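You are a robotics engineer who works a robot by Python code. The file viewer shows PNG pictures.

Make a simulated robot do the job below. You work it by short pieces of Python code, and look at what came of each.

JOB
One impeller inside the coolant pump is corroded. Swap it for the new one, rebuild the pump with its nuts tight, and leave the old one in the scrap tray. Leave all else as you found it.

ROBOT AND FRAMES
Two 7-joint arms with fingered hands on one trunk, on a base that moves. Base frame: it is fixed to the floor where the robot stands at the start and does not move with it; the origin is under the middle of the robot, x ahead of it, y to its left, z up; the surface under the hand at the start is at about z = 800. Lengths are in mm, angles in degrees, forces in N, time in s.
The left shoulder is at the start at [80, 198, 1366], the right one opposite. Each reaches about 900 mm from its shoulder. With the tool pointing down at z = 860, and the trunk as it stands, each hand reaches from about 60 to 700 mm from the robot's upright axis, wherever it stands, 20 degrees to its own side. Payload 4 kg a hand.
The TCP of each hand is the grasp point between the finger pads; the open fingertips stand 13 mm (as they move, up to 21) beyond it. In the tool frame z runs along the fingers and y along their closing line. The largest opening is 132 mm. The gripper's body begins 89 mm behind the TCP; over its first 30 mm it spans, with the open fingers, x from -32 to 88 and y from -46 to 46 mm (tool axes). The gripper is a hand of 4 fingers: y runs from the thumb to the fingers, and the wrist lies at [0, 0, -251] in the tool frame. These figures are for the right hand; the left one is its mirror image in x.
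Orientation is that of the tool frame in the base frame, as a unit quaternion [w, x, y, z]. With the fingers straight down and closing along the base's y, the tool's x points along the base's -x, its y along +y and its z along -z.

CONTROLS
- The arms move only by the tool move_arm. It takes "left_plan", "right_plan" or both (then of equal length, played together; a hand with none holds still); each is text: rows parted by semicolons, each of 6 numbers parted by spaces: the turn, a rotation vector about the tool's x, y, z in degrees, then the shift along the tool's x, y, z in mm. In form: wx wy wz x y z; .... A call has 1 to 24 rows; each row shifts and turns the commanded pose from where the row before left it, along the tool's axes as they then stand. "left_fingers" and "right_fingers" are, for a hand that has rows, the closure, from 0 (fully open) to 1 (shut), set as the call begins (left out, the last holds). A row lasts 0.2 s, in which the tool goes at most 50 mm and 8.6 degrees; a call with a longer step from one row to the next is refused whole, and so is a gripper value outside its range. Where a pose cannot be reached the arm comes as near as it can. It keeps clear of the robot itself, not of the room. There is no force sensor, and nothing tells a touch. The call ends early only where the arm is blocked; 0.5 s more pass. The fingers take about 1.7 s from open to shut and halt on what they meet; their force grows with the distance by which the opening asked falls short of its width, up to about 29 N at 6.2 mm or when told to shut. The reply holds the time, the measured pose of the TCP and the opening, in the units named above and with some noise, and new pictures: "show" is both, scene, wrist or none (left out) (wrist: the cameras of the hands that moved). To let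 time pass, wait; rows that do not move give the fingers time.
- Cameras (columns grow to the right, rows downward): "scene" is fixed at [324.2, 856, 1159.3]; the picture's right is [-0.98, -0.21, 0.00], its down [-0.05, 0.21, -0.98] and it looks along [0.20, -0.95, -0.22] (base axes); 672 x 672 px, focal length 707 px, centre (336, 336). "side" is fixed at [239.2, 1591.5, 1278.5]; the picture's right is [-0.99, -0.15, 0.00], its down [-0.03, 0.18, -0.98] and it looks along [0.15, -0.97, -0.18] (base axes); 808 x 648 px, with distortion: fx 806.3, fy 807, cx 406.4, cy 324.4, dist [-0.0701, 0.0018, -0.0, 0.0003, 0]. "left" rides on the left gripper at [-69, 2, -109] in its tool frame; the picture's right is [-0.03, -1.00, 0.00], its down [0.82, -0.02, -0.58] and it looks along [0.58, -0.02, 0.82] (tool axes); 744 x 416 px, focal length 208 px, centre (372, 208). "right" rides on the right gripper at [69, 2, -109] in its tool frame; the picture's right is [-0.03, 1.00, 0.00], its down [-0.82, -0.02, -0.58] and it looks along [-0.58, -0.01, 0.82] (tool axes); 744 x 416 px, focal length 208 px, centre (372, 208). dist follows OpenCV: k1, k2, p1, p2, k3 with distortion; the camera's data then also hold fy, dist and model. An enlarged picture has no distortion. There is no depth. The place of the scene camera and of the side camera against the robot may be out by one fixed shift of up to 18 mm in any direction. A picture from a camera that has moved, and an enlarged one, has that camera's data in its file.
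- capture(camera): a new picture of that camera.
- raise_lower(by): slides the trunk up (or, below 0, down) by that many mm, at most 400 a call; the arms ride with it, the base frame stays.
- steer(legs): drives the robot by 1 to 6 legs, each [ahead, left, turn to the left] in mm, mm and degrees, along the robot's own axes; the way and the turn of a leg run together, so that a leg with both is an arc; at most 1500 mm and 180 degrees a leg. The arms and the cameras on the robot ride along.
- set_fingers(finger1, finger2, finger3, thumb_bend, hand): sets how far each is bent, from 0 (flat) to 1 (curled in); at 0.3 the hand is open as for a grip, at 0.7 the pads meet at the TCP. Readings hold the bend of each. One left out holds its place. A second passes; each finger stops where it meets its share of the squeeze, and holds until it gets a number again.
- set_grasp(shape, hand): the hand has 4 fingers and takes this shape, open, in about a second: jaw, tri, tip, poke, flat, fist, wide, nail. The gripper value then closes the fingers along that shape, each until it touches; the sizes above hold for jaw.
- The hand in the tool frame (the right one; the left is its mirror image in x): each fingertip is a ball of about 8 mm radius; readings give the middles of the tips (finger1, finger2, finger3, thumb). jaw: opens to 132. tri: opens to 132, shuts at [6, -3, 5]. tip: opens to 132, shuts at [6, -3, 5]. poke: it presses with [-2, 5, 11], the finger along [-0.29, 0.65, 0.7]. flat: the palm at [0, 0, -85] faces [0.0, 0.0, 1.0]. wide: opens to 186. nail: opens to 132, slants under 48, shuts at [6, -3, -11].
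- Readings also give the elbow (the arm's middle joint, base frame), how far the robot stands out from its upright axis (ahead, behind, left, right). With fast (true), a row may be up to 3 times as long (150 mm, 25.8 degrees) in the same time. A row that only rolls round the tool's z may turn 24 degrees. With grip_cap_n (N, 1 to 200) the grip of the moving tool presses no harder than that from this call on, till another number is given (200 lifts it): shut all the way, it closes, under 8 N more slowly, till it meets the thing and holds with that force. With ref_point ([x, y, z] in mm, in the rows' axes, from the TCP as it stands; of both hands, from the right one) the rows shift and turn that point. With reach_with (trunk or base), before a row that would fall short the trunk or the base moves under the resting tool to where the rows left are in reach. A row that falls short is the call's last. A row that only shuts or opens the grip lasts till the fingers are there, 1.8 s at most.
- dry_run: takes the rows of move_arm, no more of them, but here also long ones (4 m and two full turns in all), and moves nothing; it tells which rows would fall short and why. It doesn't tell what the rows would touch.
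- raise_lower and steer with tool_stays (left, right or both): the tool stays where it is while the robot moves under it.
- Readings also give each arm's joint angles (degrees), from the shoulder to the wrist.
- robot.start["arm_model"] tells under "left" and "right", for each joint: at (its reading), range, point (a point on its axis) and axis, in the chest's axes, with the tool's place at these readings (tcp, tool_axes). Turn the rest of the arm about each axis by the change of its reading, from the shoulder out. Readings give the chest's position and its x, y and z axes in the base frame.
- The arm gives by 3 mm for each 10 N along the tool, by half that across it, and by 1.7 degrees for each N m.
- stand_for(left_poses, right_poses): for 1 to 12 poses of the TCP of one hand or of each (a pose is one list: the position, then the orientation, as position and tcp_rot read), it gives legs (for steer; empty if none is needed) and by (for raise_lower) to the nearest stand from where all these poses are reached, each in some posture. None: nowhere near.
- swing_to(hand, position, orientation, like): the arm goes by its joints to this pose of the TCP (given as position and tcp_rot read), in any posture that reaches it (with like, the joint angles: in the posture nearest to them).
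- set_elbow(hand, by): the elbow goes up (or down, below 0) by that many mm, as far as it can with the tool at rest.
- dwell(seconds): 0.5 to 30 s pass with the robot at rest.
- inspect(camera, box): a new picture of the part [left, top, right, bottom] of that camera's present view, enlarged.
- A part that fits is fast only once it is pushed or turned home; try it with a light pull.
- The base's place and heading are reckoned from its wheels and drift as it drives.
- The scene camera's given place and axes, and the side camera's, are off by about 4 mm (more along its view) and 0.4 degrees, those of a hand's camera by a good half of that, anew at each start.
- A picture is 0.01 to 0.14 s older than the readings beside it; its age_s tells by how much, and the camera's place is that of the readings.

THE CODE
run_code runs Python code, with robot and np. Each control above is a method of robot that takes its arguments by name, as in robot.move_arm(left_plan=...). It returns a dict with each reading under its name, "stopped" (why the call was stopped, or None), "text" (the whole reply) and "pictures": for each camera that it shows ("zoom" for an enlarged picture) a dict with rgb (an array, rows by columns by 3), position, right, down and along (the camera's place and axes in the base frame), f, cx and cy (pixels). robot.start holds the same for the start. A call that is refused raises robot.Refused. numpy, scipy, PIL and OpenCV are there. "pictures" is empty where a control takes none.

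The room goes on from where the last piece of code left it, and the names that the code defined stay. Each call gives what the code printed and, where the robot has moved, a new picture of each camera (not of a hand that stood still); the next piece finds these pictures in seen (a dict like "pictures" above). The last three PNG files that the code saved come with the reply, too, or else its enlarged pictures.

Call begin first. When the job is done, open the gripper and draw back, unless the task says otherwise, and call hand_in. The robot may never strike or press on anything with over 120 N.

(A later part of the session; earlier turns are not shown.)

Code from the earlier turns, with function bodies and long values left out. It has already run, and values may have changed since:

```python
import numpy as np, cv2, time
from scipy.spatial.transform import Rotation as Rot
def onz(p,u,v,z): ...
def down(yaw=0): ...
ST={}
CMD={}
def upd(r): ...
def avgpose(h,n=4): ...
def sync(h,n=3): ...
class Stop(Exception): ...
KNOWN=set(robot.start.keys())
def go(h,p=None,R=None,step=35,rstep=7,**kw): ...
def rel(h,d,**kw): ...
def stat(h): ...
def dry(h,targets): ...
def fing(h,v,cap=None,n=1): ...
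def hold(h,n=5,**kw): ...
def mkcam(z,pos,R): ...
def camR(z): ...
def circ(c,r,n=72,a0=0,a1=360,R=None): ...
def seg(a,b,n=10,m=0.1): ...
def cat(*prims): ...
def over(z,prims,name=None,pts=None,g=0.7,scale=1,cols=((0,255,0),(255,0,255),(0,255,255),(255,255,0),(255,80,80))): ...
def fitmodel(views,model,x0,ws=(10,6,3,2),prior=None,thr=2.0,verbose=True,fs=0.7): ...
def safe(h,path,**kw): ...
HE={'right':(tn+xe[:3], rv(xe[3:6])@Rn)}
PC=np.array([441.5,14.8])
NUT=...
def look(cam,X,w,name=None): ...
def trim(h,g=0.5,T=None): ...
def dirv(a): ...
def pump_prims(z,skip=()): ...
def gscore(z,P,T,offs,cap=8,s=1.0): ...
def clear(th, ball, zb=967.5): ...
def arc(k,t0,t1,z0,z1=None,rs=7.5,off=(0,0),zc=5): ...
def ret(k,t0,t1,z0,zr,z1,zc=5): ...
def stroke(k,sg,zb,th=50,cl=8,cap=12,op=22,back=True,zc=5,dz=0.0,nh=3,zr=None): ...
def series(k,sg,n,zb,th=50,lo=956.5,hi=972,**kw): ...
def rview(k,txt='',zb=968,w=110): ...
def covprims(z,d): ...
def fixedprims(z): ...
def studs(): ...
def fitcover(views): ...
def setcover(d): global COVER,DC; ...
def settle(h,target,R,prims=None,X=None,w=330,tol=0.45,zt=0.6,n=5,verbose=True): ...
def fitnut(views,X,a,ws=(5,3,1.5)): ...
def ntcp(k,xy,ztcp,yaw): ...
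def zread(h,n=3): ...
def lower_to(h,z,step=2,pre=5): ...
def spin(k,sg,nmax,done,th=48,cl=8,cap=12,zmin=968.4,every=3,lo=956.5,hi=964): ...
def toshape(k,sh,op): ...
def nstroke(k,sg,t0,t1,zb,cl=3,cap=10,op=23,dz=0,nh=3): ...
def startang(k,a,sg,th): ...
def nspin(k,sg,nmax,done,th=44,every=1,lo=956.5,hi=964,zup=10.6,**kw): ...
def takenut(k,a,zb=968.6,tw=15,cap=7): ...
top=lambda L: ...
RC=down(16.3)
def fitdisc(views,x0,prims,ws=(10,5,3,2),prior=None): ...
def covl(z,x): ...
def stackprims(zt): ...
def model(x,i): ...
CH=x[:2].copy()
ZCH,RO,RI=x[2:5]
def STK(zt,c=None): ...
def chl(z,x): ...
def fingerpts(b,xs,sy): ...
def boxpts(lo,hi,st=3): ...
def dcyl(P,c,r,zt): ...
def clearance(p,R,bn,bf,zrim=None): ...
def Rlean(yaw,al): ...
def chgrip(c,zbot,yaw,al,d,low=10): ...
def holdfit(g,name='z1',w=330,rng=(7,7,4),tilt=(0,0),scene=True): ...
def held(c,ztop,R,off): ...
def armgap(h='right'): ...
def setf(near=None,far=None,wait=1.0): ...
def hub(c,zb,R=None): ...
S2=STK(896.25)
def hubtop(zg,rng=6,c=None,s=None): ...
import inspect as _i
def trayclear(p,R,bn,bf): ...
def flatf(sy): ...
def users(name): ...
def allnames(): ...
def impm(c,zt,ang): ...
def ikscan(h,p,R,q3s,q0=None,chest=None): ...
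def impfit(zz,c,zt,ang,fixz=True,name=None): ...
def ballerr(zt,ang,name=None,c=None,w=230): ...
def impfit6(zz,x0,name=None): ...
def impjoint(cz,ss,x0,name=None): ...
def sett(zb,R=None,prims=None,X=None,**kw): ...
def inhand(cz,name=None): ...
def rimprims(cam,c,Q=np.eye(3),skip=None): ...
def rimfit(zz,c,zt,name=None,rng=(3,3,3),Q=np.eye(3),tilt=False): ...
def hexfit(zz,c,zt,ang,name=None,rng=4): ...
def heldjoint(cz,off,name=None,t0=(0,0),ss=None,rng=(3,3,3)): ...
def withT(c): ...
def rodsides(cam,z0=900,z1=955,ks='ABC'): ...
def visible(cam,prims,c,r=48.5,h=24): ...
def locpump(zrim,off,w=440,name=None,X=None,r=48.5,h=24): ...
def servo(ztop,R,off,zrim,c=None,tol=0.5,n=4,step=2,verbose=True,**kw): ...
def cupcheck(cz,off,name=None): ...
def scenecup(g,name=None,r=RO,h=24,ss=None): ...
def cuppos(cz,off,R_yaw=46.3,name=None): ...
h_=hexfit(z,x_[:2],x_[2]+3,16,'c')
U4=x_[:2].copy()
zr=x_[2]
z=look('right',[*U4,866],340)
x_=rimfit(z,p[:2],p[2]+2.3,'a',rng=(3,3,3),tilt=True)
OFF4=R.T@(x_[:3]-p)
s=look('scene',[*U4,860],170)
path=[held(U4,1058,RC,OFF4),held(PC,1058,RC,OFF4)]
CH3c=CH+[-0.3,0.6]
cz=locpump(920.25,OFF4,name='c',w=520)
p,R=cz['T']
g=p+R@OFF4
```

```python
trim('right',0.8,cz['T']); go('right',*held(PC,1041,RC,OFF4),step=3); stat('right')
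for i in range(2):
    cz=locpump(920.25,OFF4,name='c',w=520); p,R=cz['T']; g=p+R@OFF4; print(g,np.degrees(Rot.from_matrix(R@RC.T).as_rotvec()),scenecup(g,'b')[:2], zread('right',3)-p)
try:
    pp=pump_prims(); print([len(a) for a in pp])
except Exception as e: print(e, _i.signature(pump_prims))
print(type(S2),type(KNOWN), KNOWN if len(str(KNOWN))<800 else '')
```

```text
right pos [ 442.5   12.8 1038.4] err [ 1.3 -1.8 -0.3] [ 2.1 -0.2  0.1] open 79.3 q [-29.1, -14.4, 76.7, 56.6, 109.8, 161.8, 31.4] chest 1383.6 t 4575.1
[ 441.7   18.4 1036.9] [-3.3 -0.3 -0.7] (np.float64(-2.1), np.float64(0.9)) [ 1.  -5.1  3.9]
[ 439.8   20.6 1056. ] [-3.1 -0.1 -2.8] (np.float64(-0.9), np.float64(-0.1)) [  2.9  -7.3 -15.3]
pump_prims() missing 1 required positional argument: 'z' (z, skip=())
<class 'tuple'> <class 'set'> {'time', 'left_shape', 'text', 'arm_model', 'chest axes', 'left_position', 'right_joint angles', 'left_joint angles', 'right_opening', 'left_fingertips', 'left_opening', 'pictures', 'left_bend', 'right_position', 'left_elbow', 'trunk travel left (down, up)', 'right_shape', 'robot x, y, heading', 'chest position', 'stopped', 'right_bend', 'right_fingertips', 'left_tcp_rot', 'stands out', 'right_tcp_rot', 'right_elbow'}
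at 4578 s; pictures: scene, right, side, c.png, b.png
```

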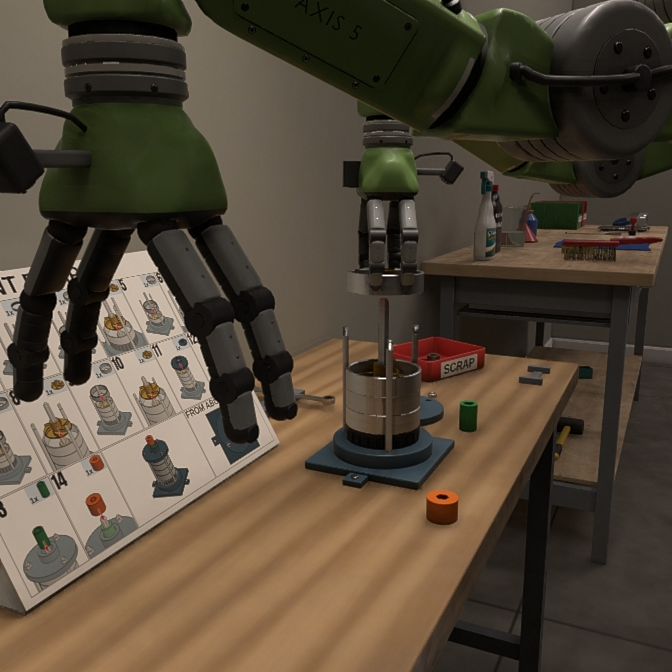

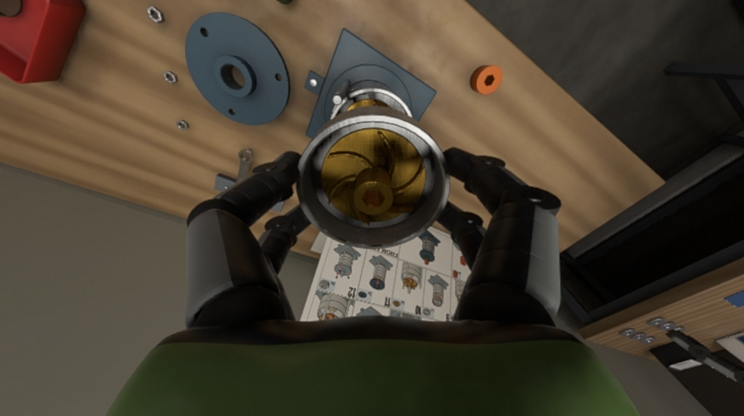

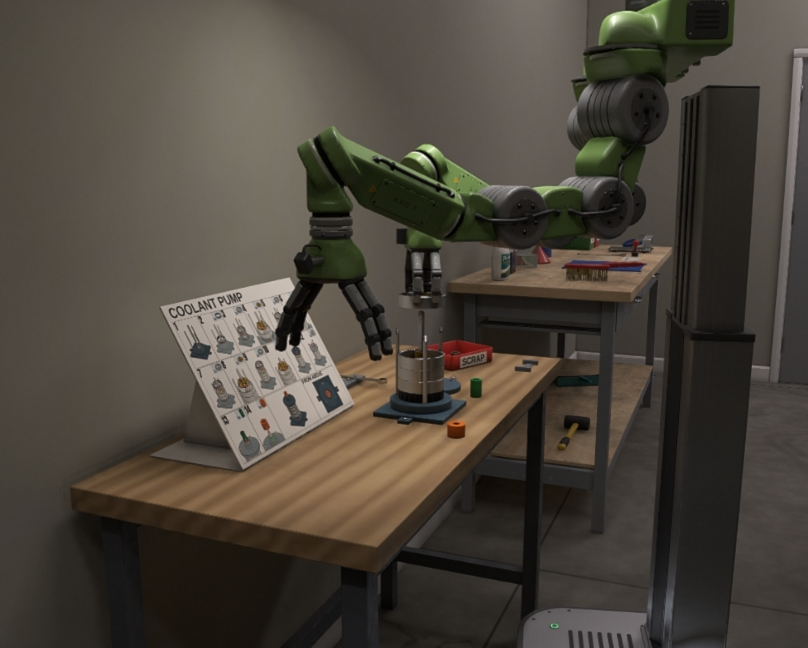

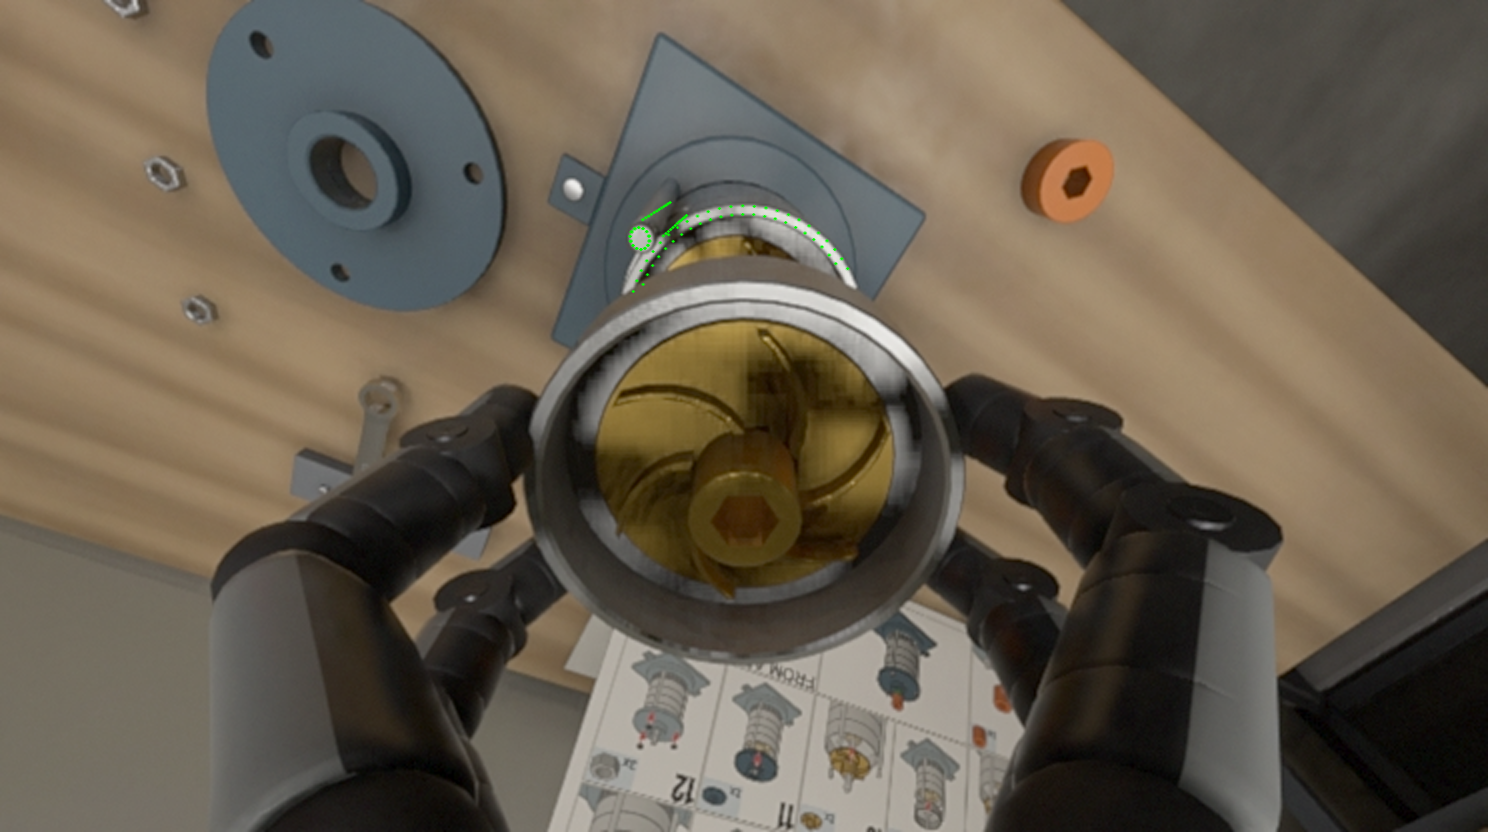

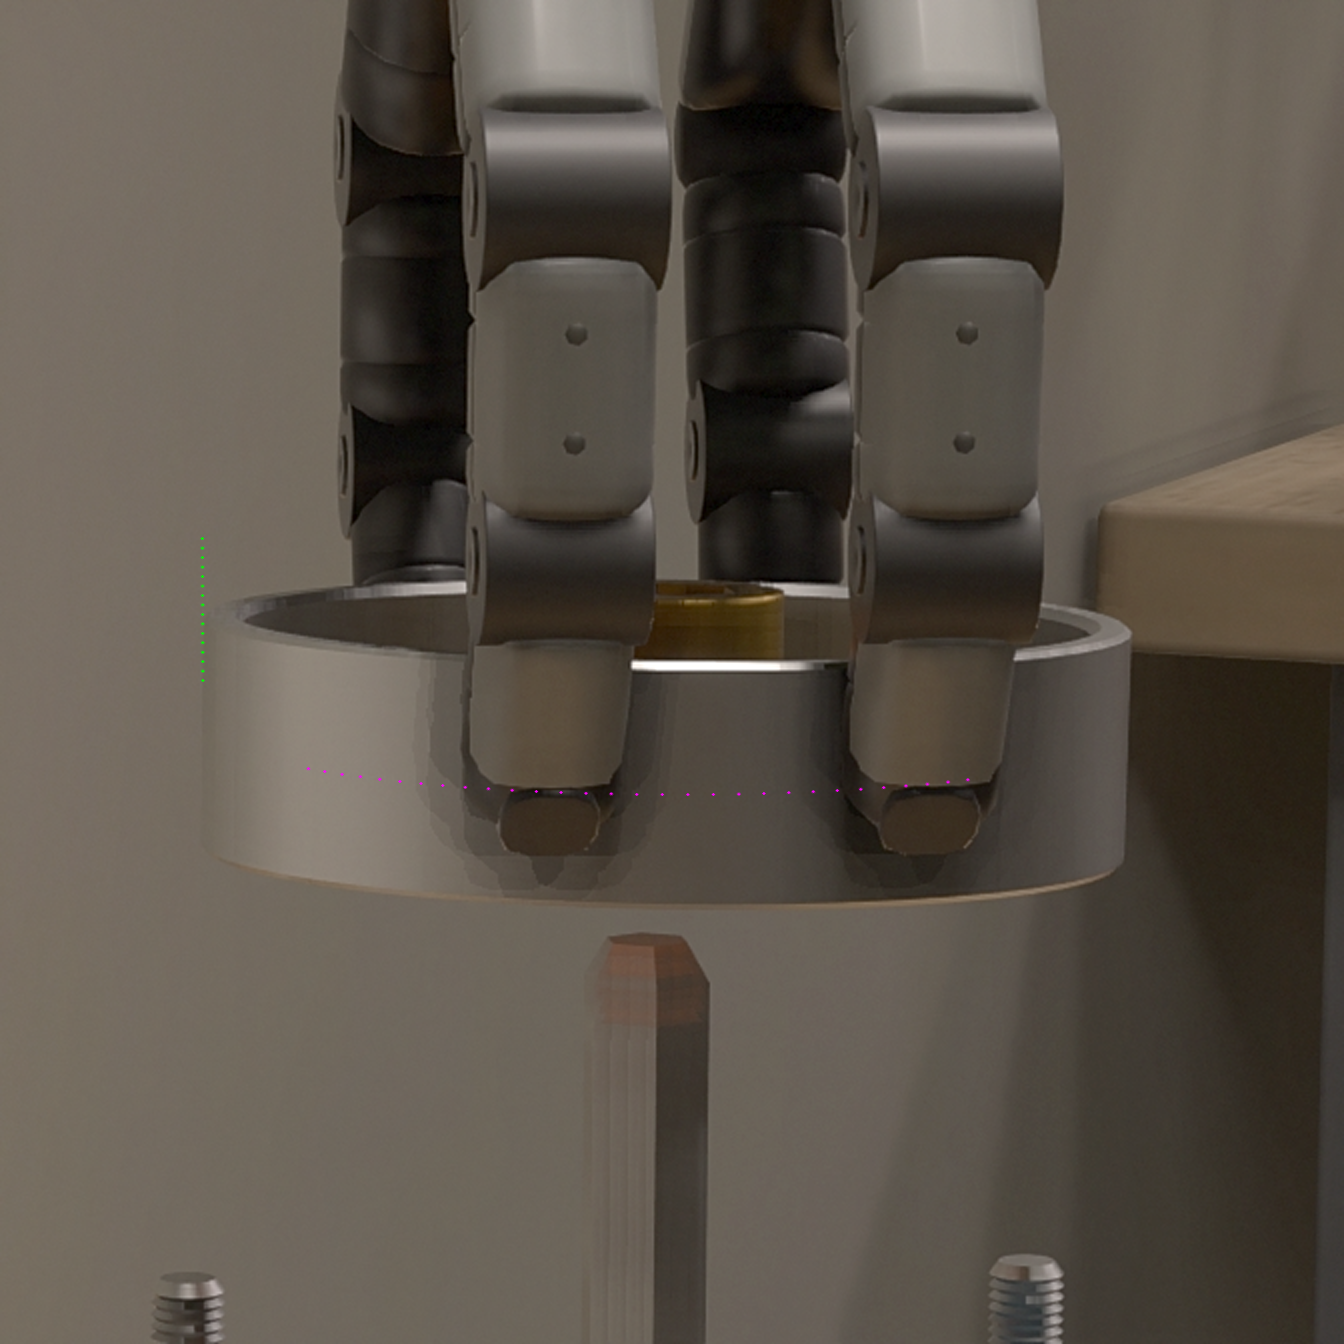

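```python
sync('right',5); go('right',*held(PC,1042,RC,OFF4),step=2,rstep=0.7); sync('right',5); stat('right'); print(CMD['right'][0],np.degrees(Rot.from_matrix(CMD['right'][1]@RC.T).as_rotvec()))
z=look('right',[*PC,900],520)
pp=pump_prims(z); print(type(pp),[np.shape(a) for a in pp] if isinstance(pp,tuple) else len(pp)); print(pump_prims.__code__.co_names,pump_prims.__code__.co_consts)
over(z,[pp if isinstance(pp,tuple) else cat(*pp.values()), STK(920.25)],'a',scale=2)
s=look('scene',[*PC,850],220); over(s,[STK(920.25)],'b',scale=2)
print(scenecup(np.array([*PC,1042.]))[:2])
```

```text
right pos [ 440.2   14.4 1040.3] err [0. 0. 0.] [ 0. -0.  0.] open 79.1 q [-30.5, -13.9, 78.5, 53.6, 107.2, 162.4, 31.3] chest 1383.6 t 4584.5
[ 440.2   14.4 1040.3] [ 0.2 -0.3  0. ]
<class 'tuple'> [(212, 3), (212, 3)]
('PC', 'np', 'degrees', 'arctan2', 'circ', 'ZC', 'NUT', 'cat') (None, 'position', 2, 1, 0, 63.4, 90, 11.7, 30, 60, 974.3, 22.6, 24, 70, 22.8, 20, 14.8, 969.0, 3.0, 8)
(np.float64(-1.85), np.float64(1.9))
at 4585 s; pictures: scene, side, a.png, b.png
```

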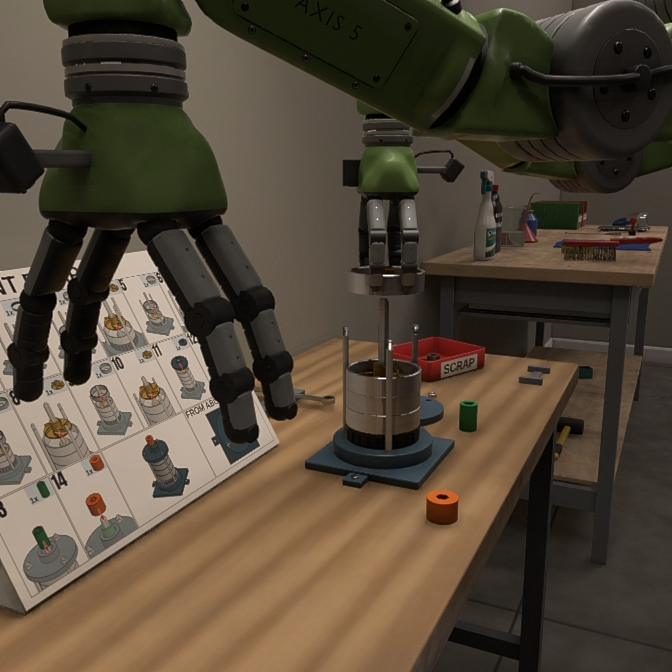

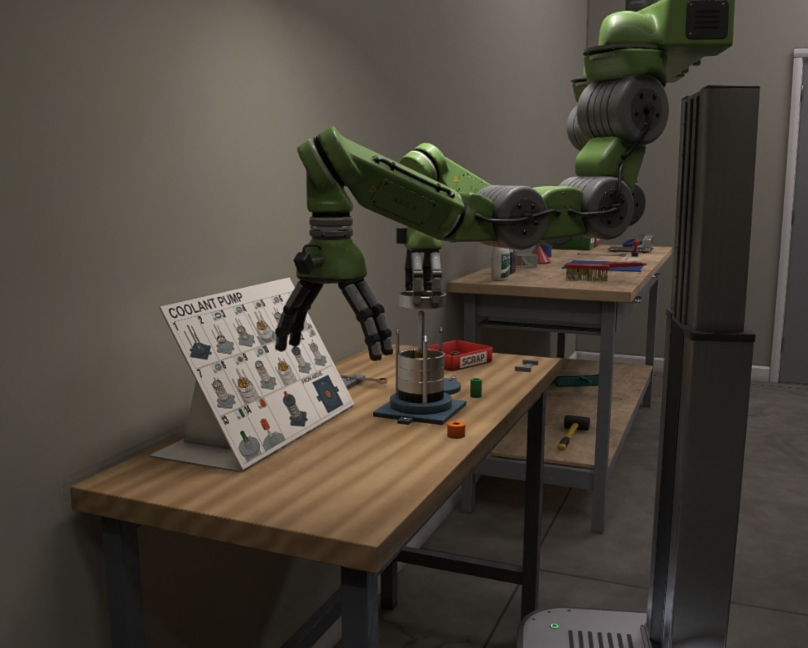

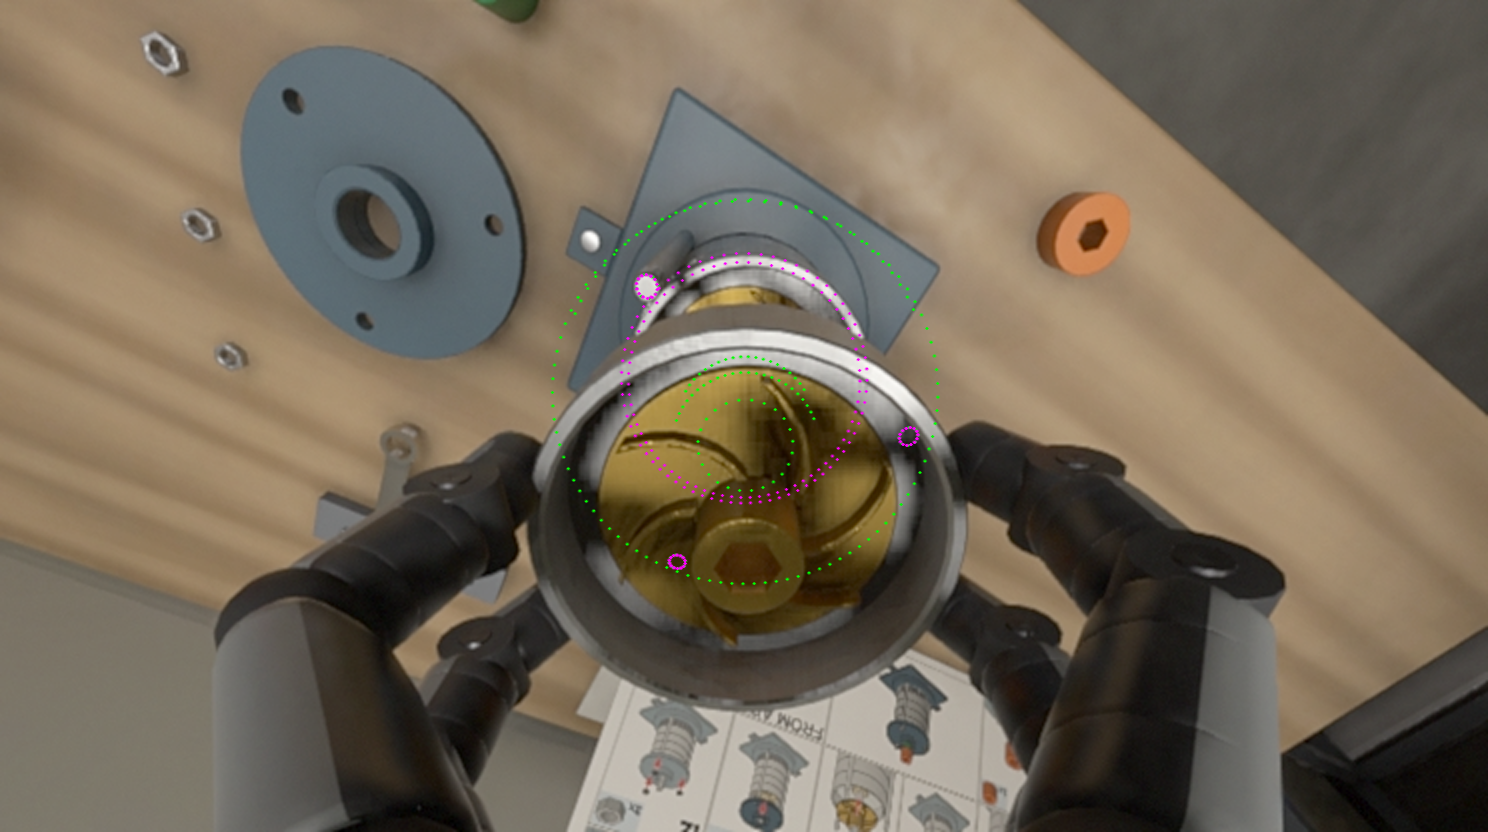

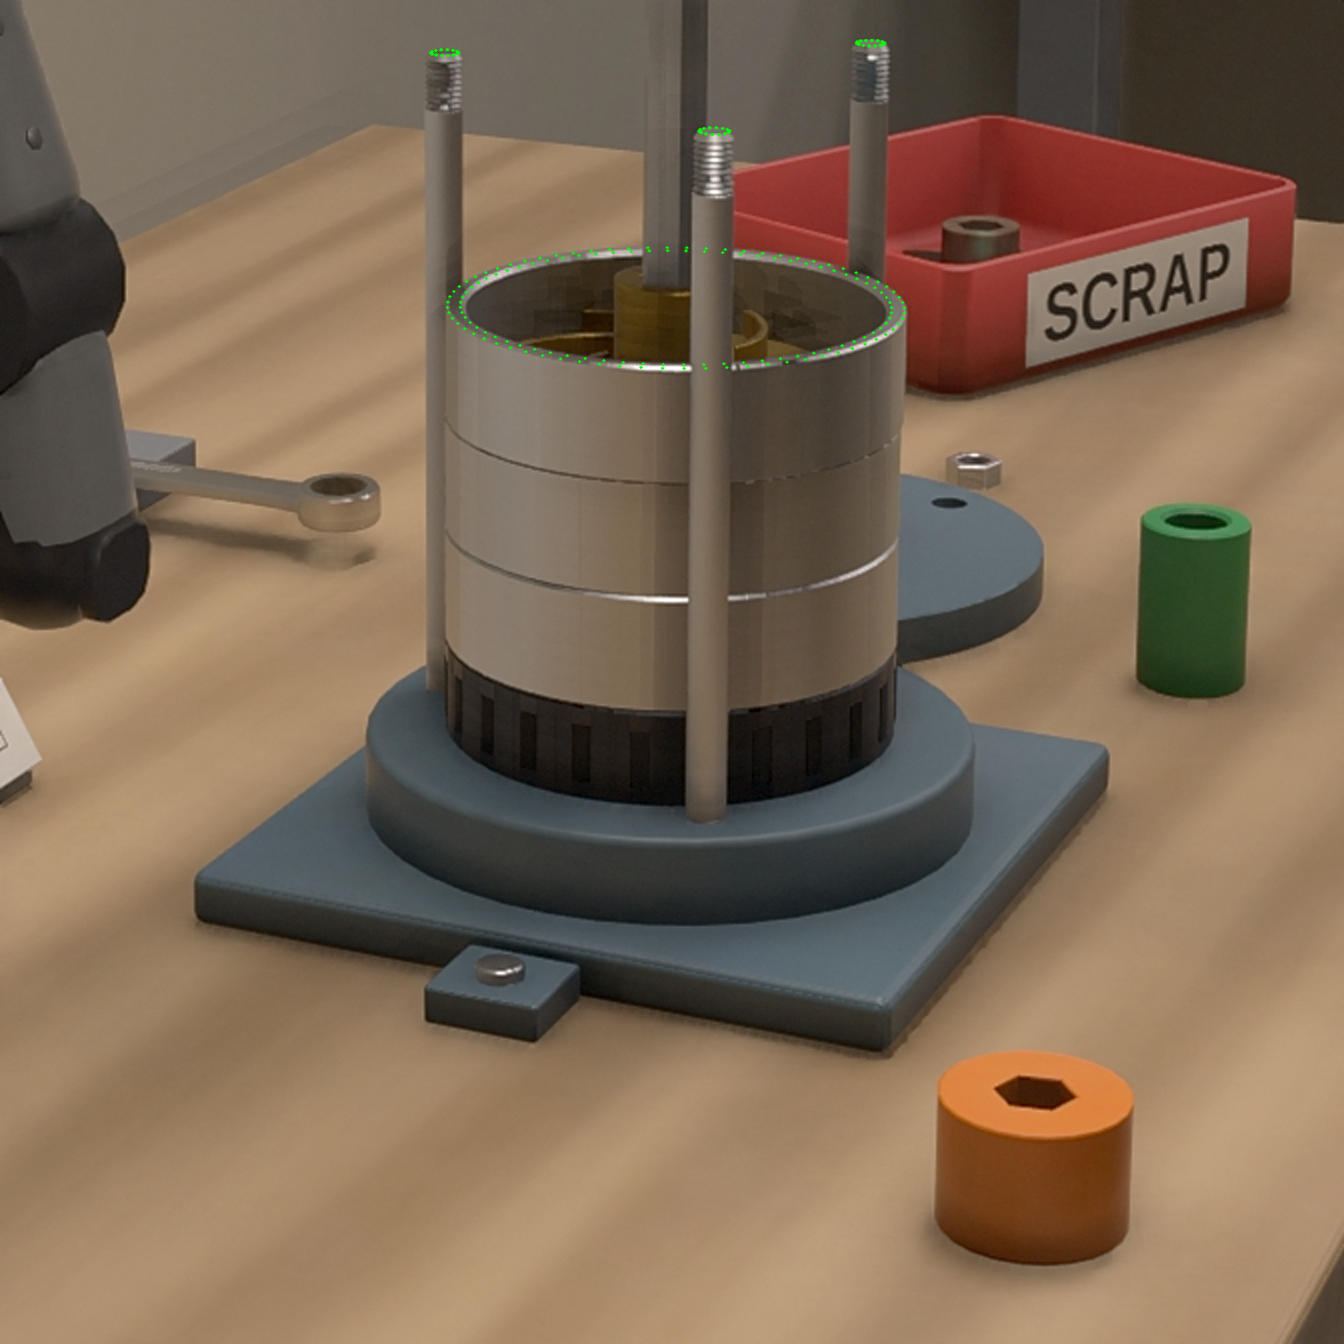

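```python
def basem(x,which=None):
    hx,hy,a,zt,rb,zb=x; u_,v_=dirv(a)[:2],dirv(a+90)[:2]
    cs=[PC+u_*hx*i+v_*hy*j for i,j in[(1,1),(-1,1),(-1,-1),(1,-1)]]
    return cs,zt,rb,zb
print([np.round(onz(s,u_/2,v_/2,810)[:2]-PC,1) for u_,v_ in[(197,878),(886,1010),(1108,750)]])
def bmod(x,i):
    cs,zt,rb,zb=basem(x)
    if i==0: return (s,*cat(seg([*cs[1],800.3],[*cs[2],800.3],20),seg([*cs[0],800.3],[*cs[1],800.3],20),seg([*cs[0],zt],[*(0.55*cs[0]+0.45*cs[3]),zt],12),seg([*cs[2],zt],[*(0.8*cs[2]+0.2*cs[3]),zt],8),circ([*PC,zt],rb,20,30,170)))
    return (z,*cat(seg([*cs[1],zt],[*cs[2],zt],20),seg([*cs[2],zt],[*(0.3*cs[2]+0.7*cs[3]),zt],20),seg([*cs[1],zt],[*(0.75*cs[1]+0.25*cs[0]),zt],8)))
xb_=fitmodel([s],bmod,np.array([74,74,-13.7,810,63.4,828.]),ws=(10,6,3,2)); print(xb_)
over(s,[bmod(xb_,0)[1:]],'b',scale=2); over(z,[bmod(xb_,1)[1:],circ([*PC,828],63.4,30,120,280)],'a',scale=2)
```

```text
[array([89. , 55.4]), array([-54.4,  91.9]), array([-89.2, -51.7])]
fit n 64 of 80 med 0.47 inl 0.95
[ 75.8  75.  -13.5 809.5  60.7 828. ]
at 4585 s; pictures: b.png, a.png
```

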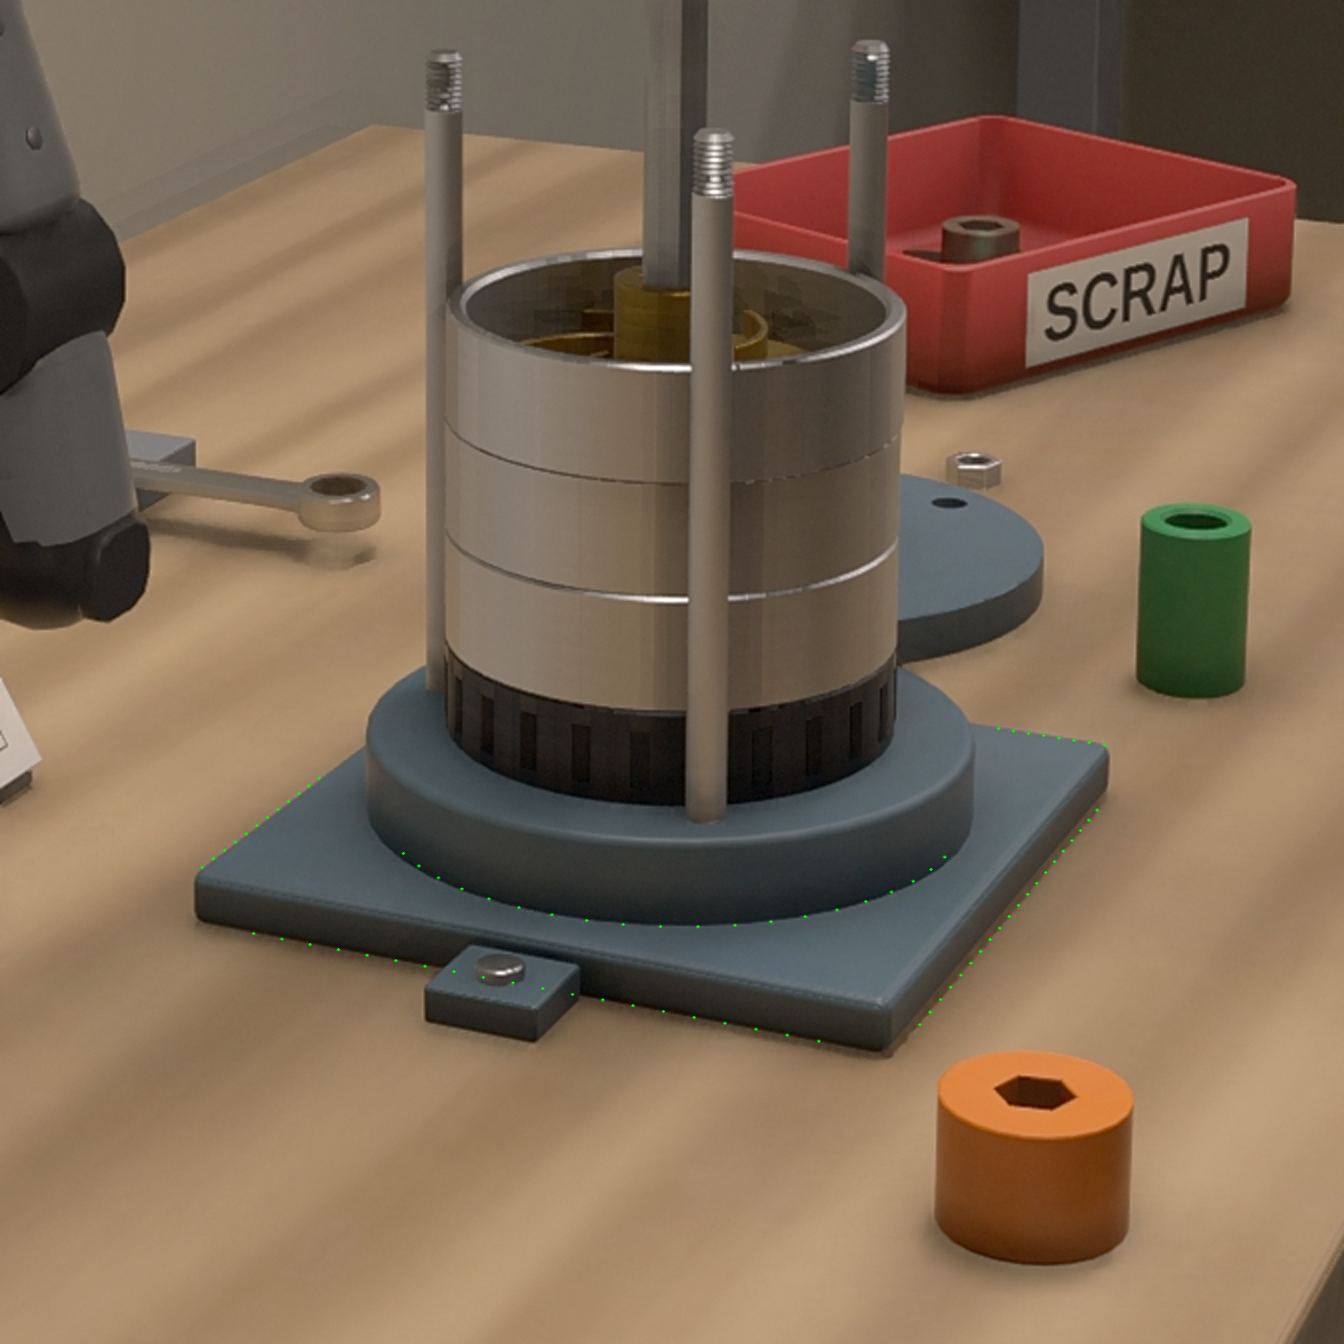

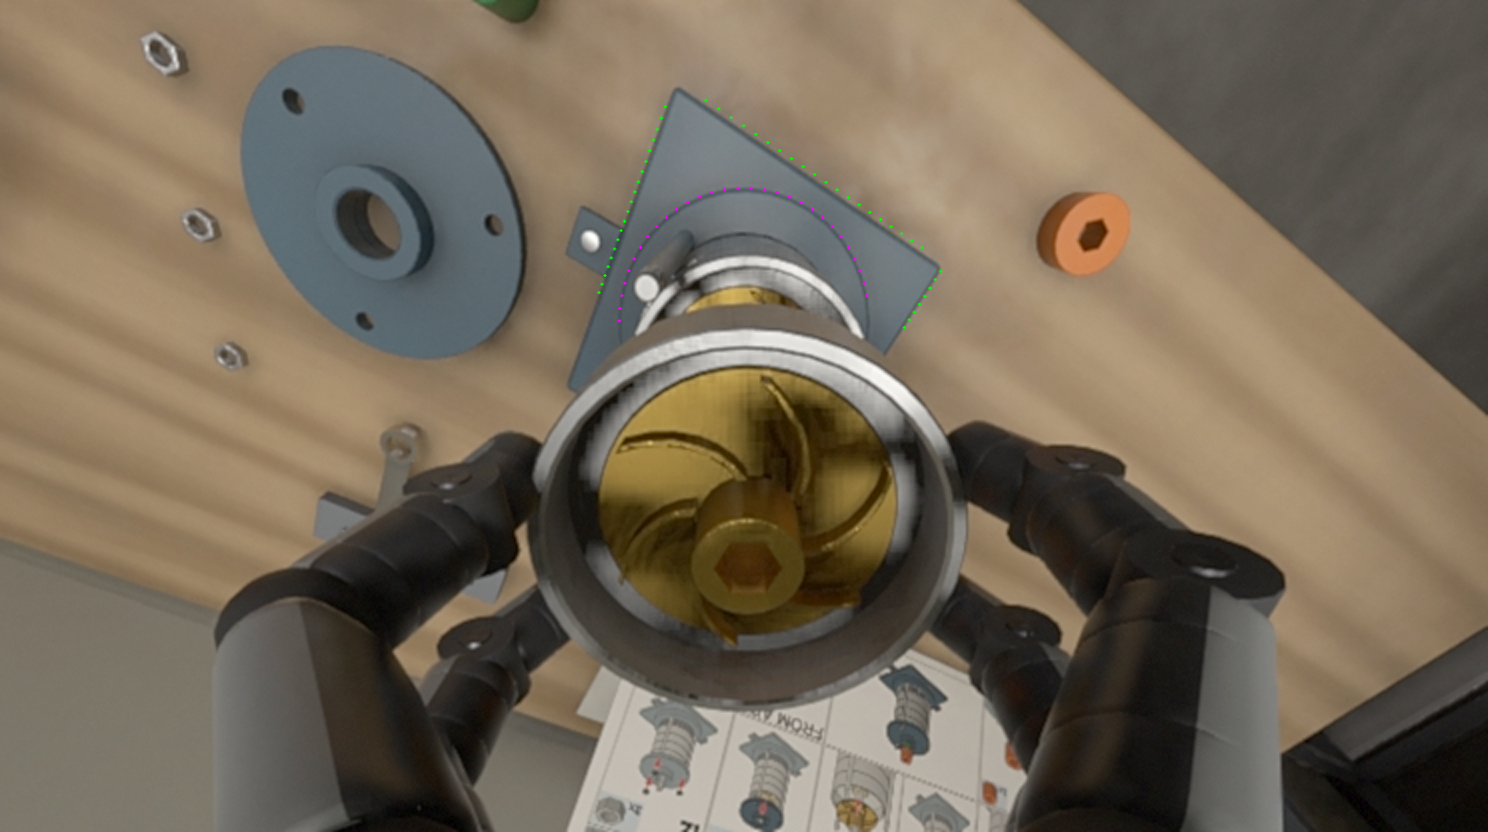

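```python
cs_,_,_,_=basem([74.6,74.6,-13.7,809.7,0,0])
PLATE=cat(*[seg([*cs_[i],809.6],[*cs_[(i+1)%4],809.6],20,0.08) for i in range(4)])
def fixedcam(h,X,w,n=4):
    Ps=[];Rs=[]
    for i in range(n): 
        upd(robot.move_arm(**{h+'_plan':'0 0 0 0 0 0'})) if False else None
    p,R=avgpose(h,n); zz=look(h,X,w); t_,Rc_=HE[h]
    c=mkcam(zz,p+R@t_,R@Rc_); c['cam']=h; c['T']=(p,R); return c
def loc2d(c,prims,dz=0,rng=4):
    P,T=prims; g_=np.stack(np.meshgrid(np.arange(-rng,rng+.01,0.2),np.arange(-rng,rng+.01,0.2),[-dz],indexing='ij'),-1).reshape(-1,3)
    sc_=gscore(c,P,T,g_,cap=12); d=-g_[sc_.argmax()]
    c2=mkcam(c,c['position']+d,camR(c)); c2['cam']=c['cam']; c2['T']=(c['T'][0]+d,c['T'][1]); return c2,d
def rodtops(ks='ABC',r=3.3): return cat(*[circ([*NUT[k][:2],969],r,16) for k in ks])
def where4(off,zrim,name=None,r=RO,h=24,vr=49,vh=24,crim=None):
    p,R=CMD['right']; g=p+R@off; c=fixedcam('right',[*PC,930],480); p,R=c['T']; g=p+R@off
    dl,dz,lat=scenecup(g,'b' if name else None,r,h)
    cr=CH3c if crim is None else crim
    pr=visible(c,cat(rodtops('B'),rodtops('B'),rodtops('B'),circ([*cr,zrim-0.3],RO,60),circ([*cr,zrim-0.3],RI,60),rodsides(c,zrim,955,'B')),g,vr,vh)
    c2,d=loc2d(c,pr,dz); g2=g+d
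    if name: over(c2,[pr,visible(c2,PLATE,g,vr,vh)],name,scale=2)
    u_=lat; g3=g2.copy(); g3[:2]+=u_*0.7*((g[:2]@u_+dl)-g2[:2]@u_)
    return g3,dict(read=g,hand=g2,dl=dl,dz=dz,c=c2)
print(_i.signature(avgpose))
for i in range(2):
    g,inf=where4(OFF4,920.25,'a'); print(g,{k:v for k,v in inf.items() if k!='c'})
```

```text
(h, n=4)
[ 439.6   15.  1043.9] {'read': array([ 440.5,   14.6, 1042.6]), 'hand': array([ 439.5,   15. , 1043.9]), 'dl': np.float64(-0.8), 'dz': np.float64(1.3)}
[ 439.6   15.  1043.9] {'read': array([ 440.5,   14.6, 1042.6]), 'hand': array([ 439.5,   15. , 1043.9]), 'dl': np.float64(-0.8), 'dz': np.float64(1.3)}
at 4589 s; pictures: scene, side, b.png, a.png
```

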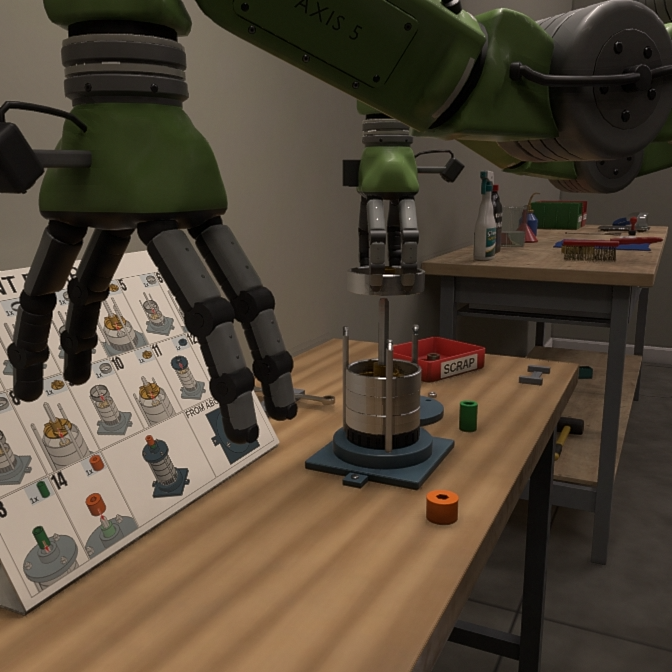

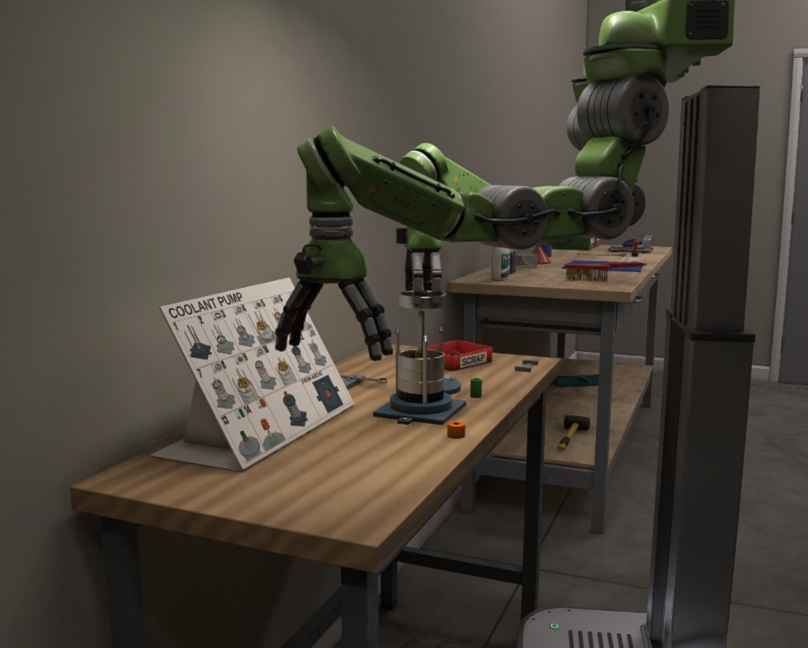

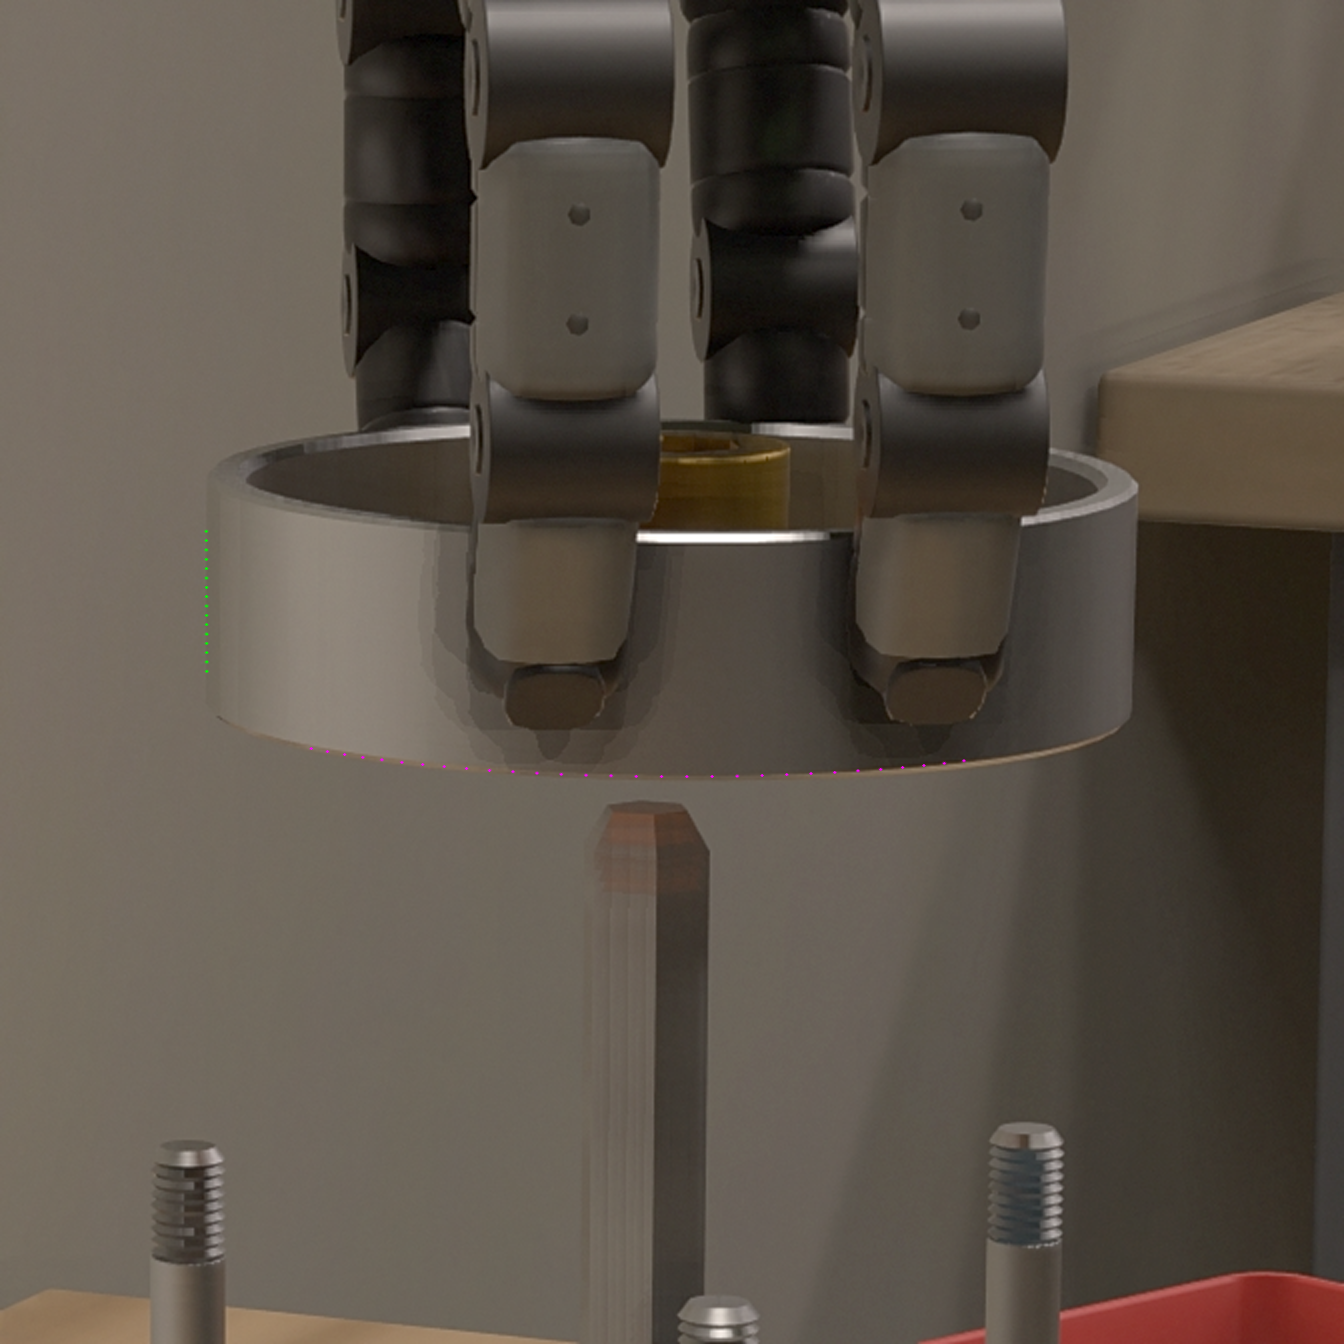

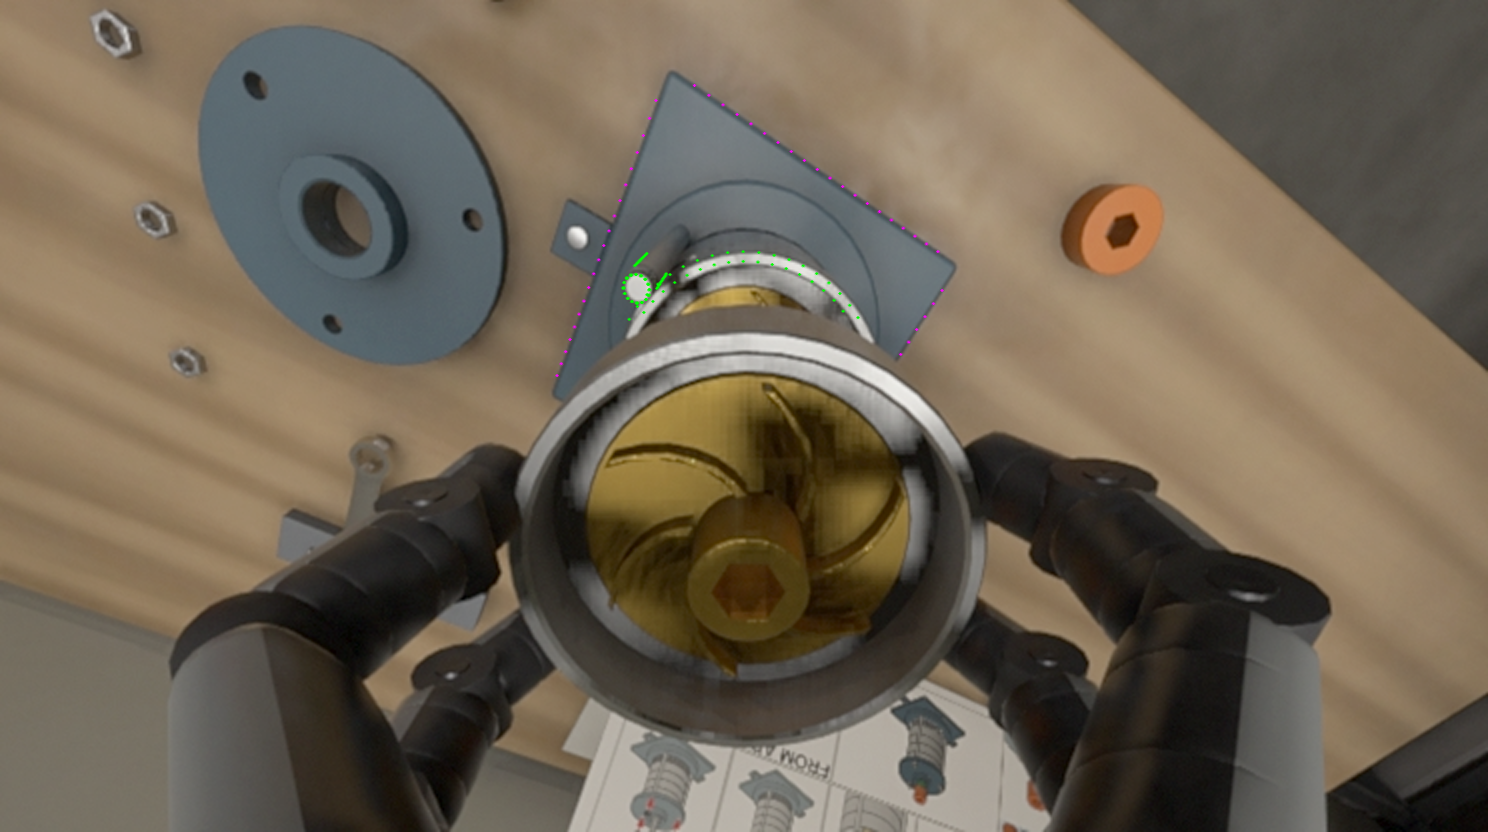

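```python
def servo4(ztop,off,zrim,R=None,c=None,tol=0.5,n=3,step=2,name=None,**kw):
    c=PC if c is None else c; R=RC if R is None else R
    t,R=held(c,ztop,R,off); go('right',t,R,step=step,rstep=0.5)
    for i in range(n+1):
        g,inf=where4(off,zrim,name,**kw); e=g-np.array([*c,ztop]); print('  e',e,end='')
        if np.linalg.norm(e[:2])<tol and abs(e[2])<1.5 or i==n: break
        if np.linalg.norm(e)>6: print('big error'); raise Stop('servo')
        go('right',CMD['right'][0]-0.8*e,step=2)
    print(); CMD['right']=(t+0.6*e,CMD['right'][1]); return g,inf
CH3c=np.array([440.7,15.6])
CMD['right']=(g-RC@OFF4,CMD['right'][1])
g,inf=servo4(1037.5,OFF4,920.25); print(cupcheck(inf['c'],OFF4))
for zt in (1032,1028,1023,1015):
    go('right',*held(PC,zt,RC,OFF4),step=1.2)
    g,inf=where4(OFF4,920.25,'c' if zt==1015 else None); h_=cupcheck(inf['c'],OFF4,'a'); print(zt,g,h_)
    e=g-np.array([*PC,zt]); CMD['right']=(CMD['right'][0]+0.5*e,CMD['right'][1])
    if np.linalg.norm(h_[:2])>3.5: print('STOP'); break
```

```text
e [-0.4  0.3 -1.3]  e [-1.2  0.   0.5]  e [ 1.2 -1.7  0.6]  e [-0.5 -0.4  0.1]
[-0.6  0.2 14.2]
1032 [ 442.    15.8 1031.7] [-0.5  0.1 15.7]
1028 [ 441.4   15.4 1027.9] [-0.5  0.2 16.7]
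1023 [ 441.4   14.7 1022.2] [-0.1  0.5 16.1]
1015 [ 441.9   13.5 1014.1] [-0.6  0.4 15.3]
at 4615 s; pictures: scene, right, side, b.png, c.png, a.png
```

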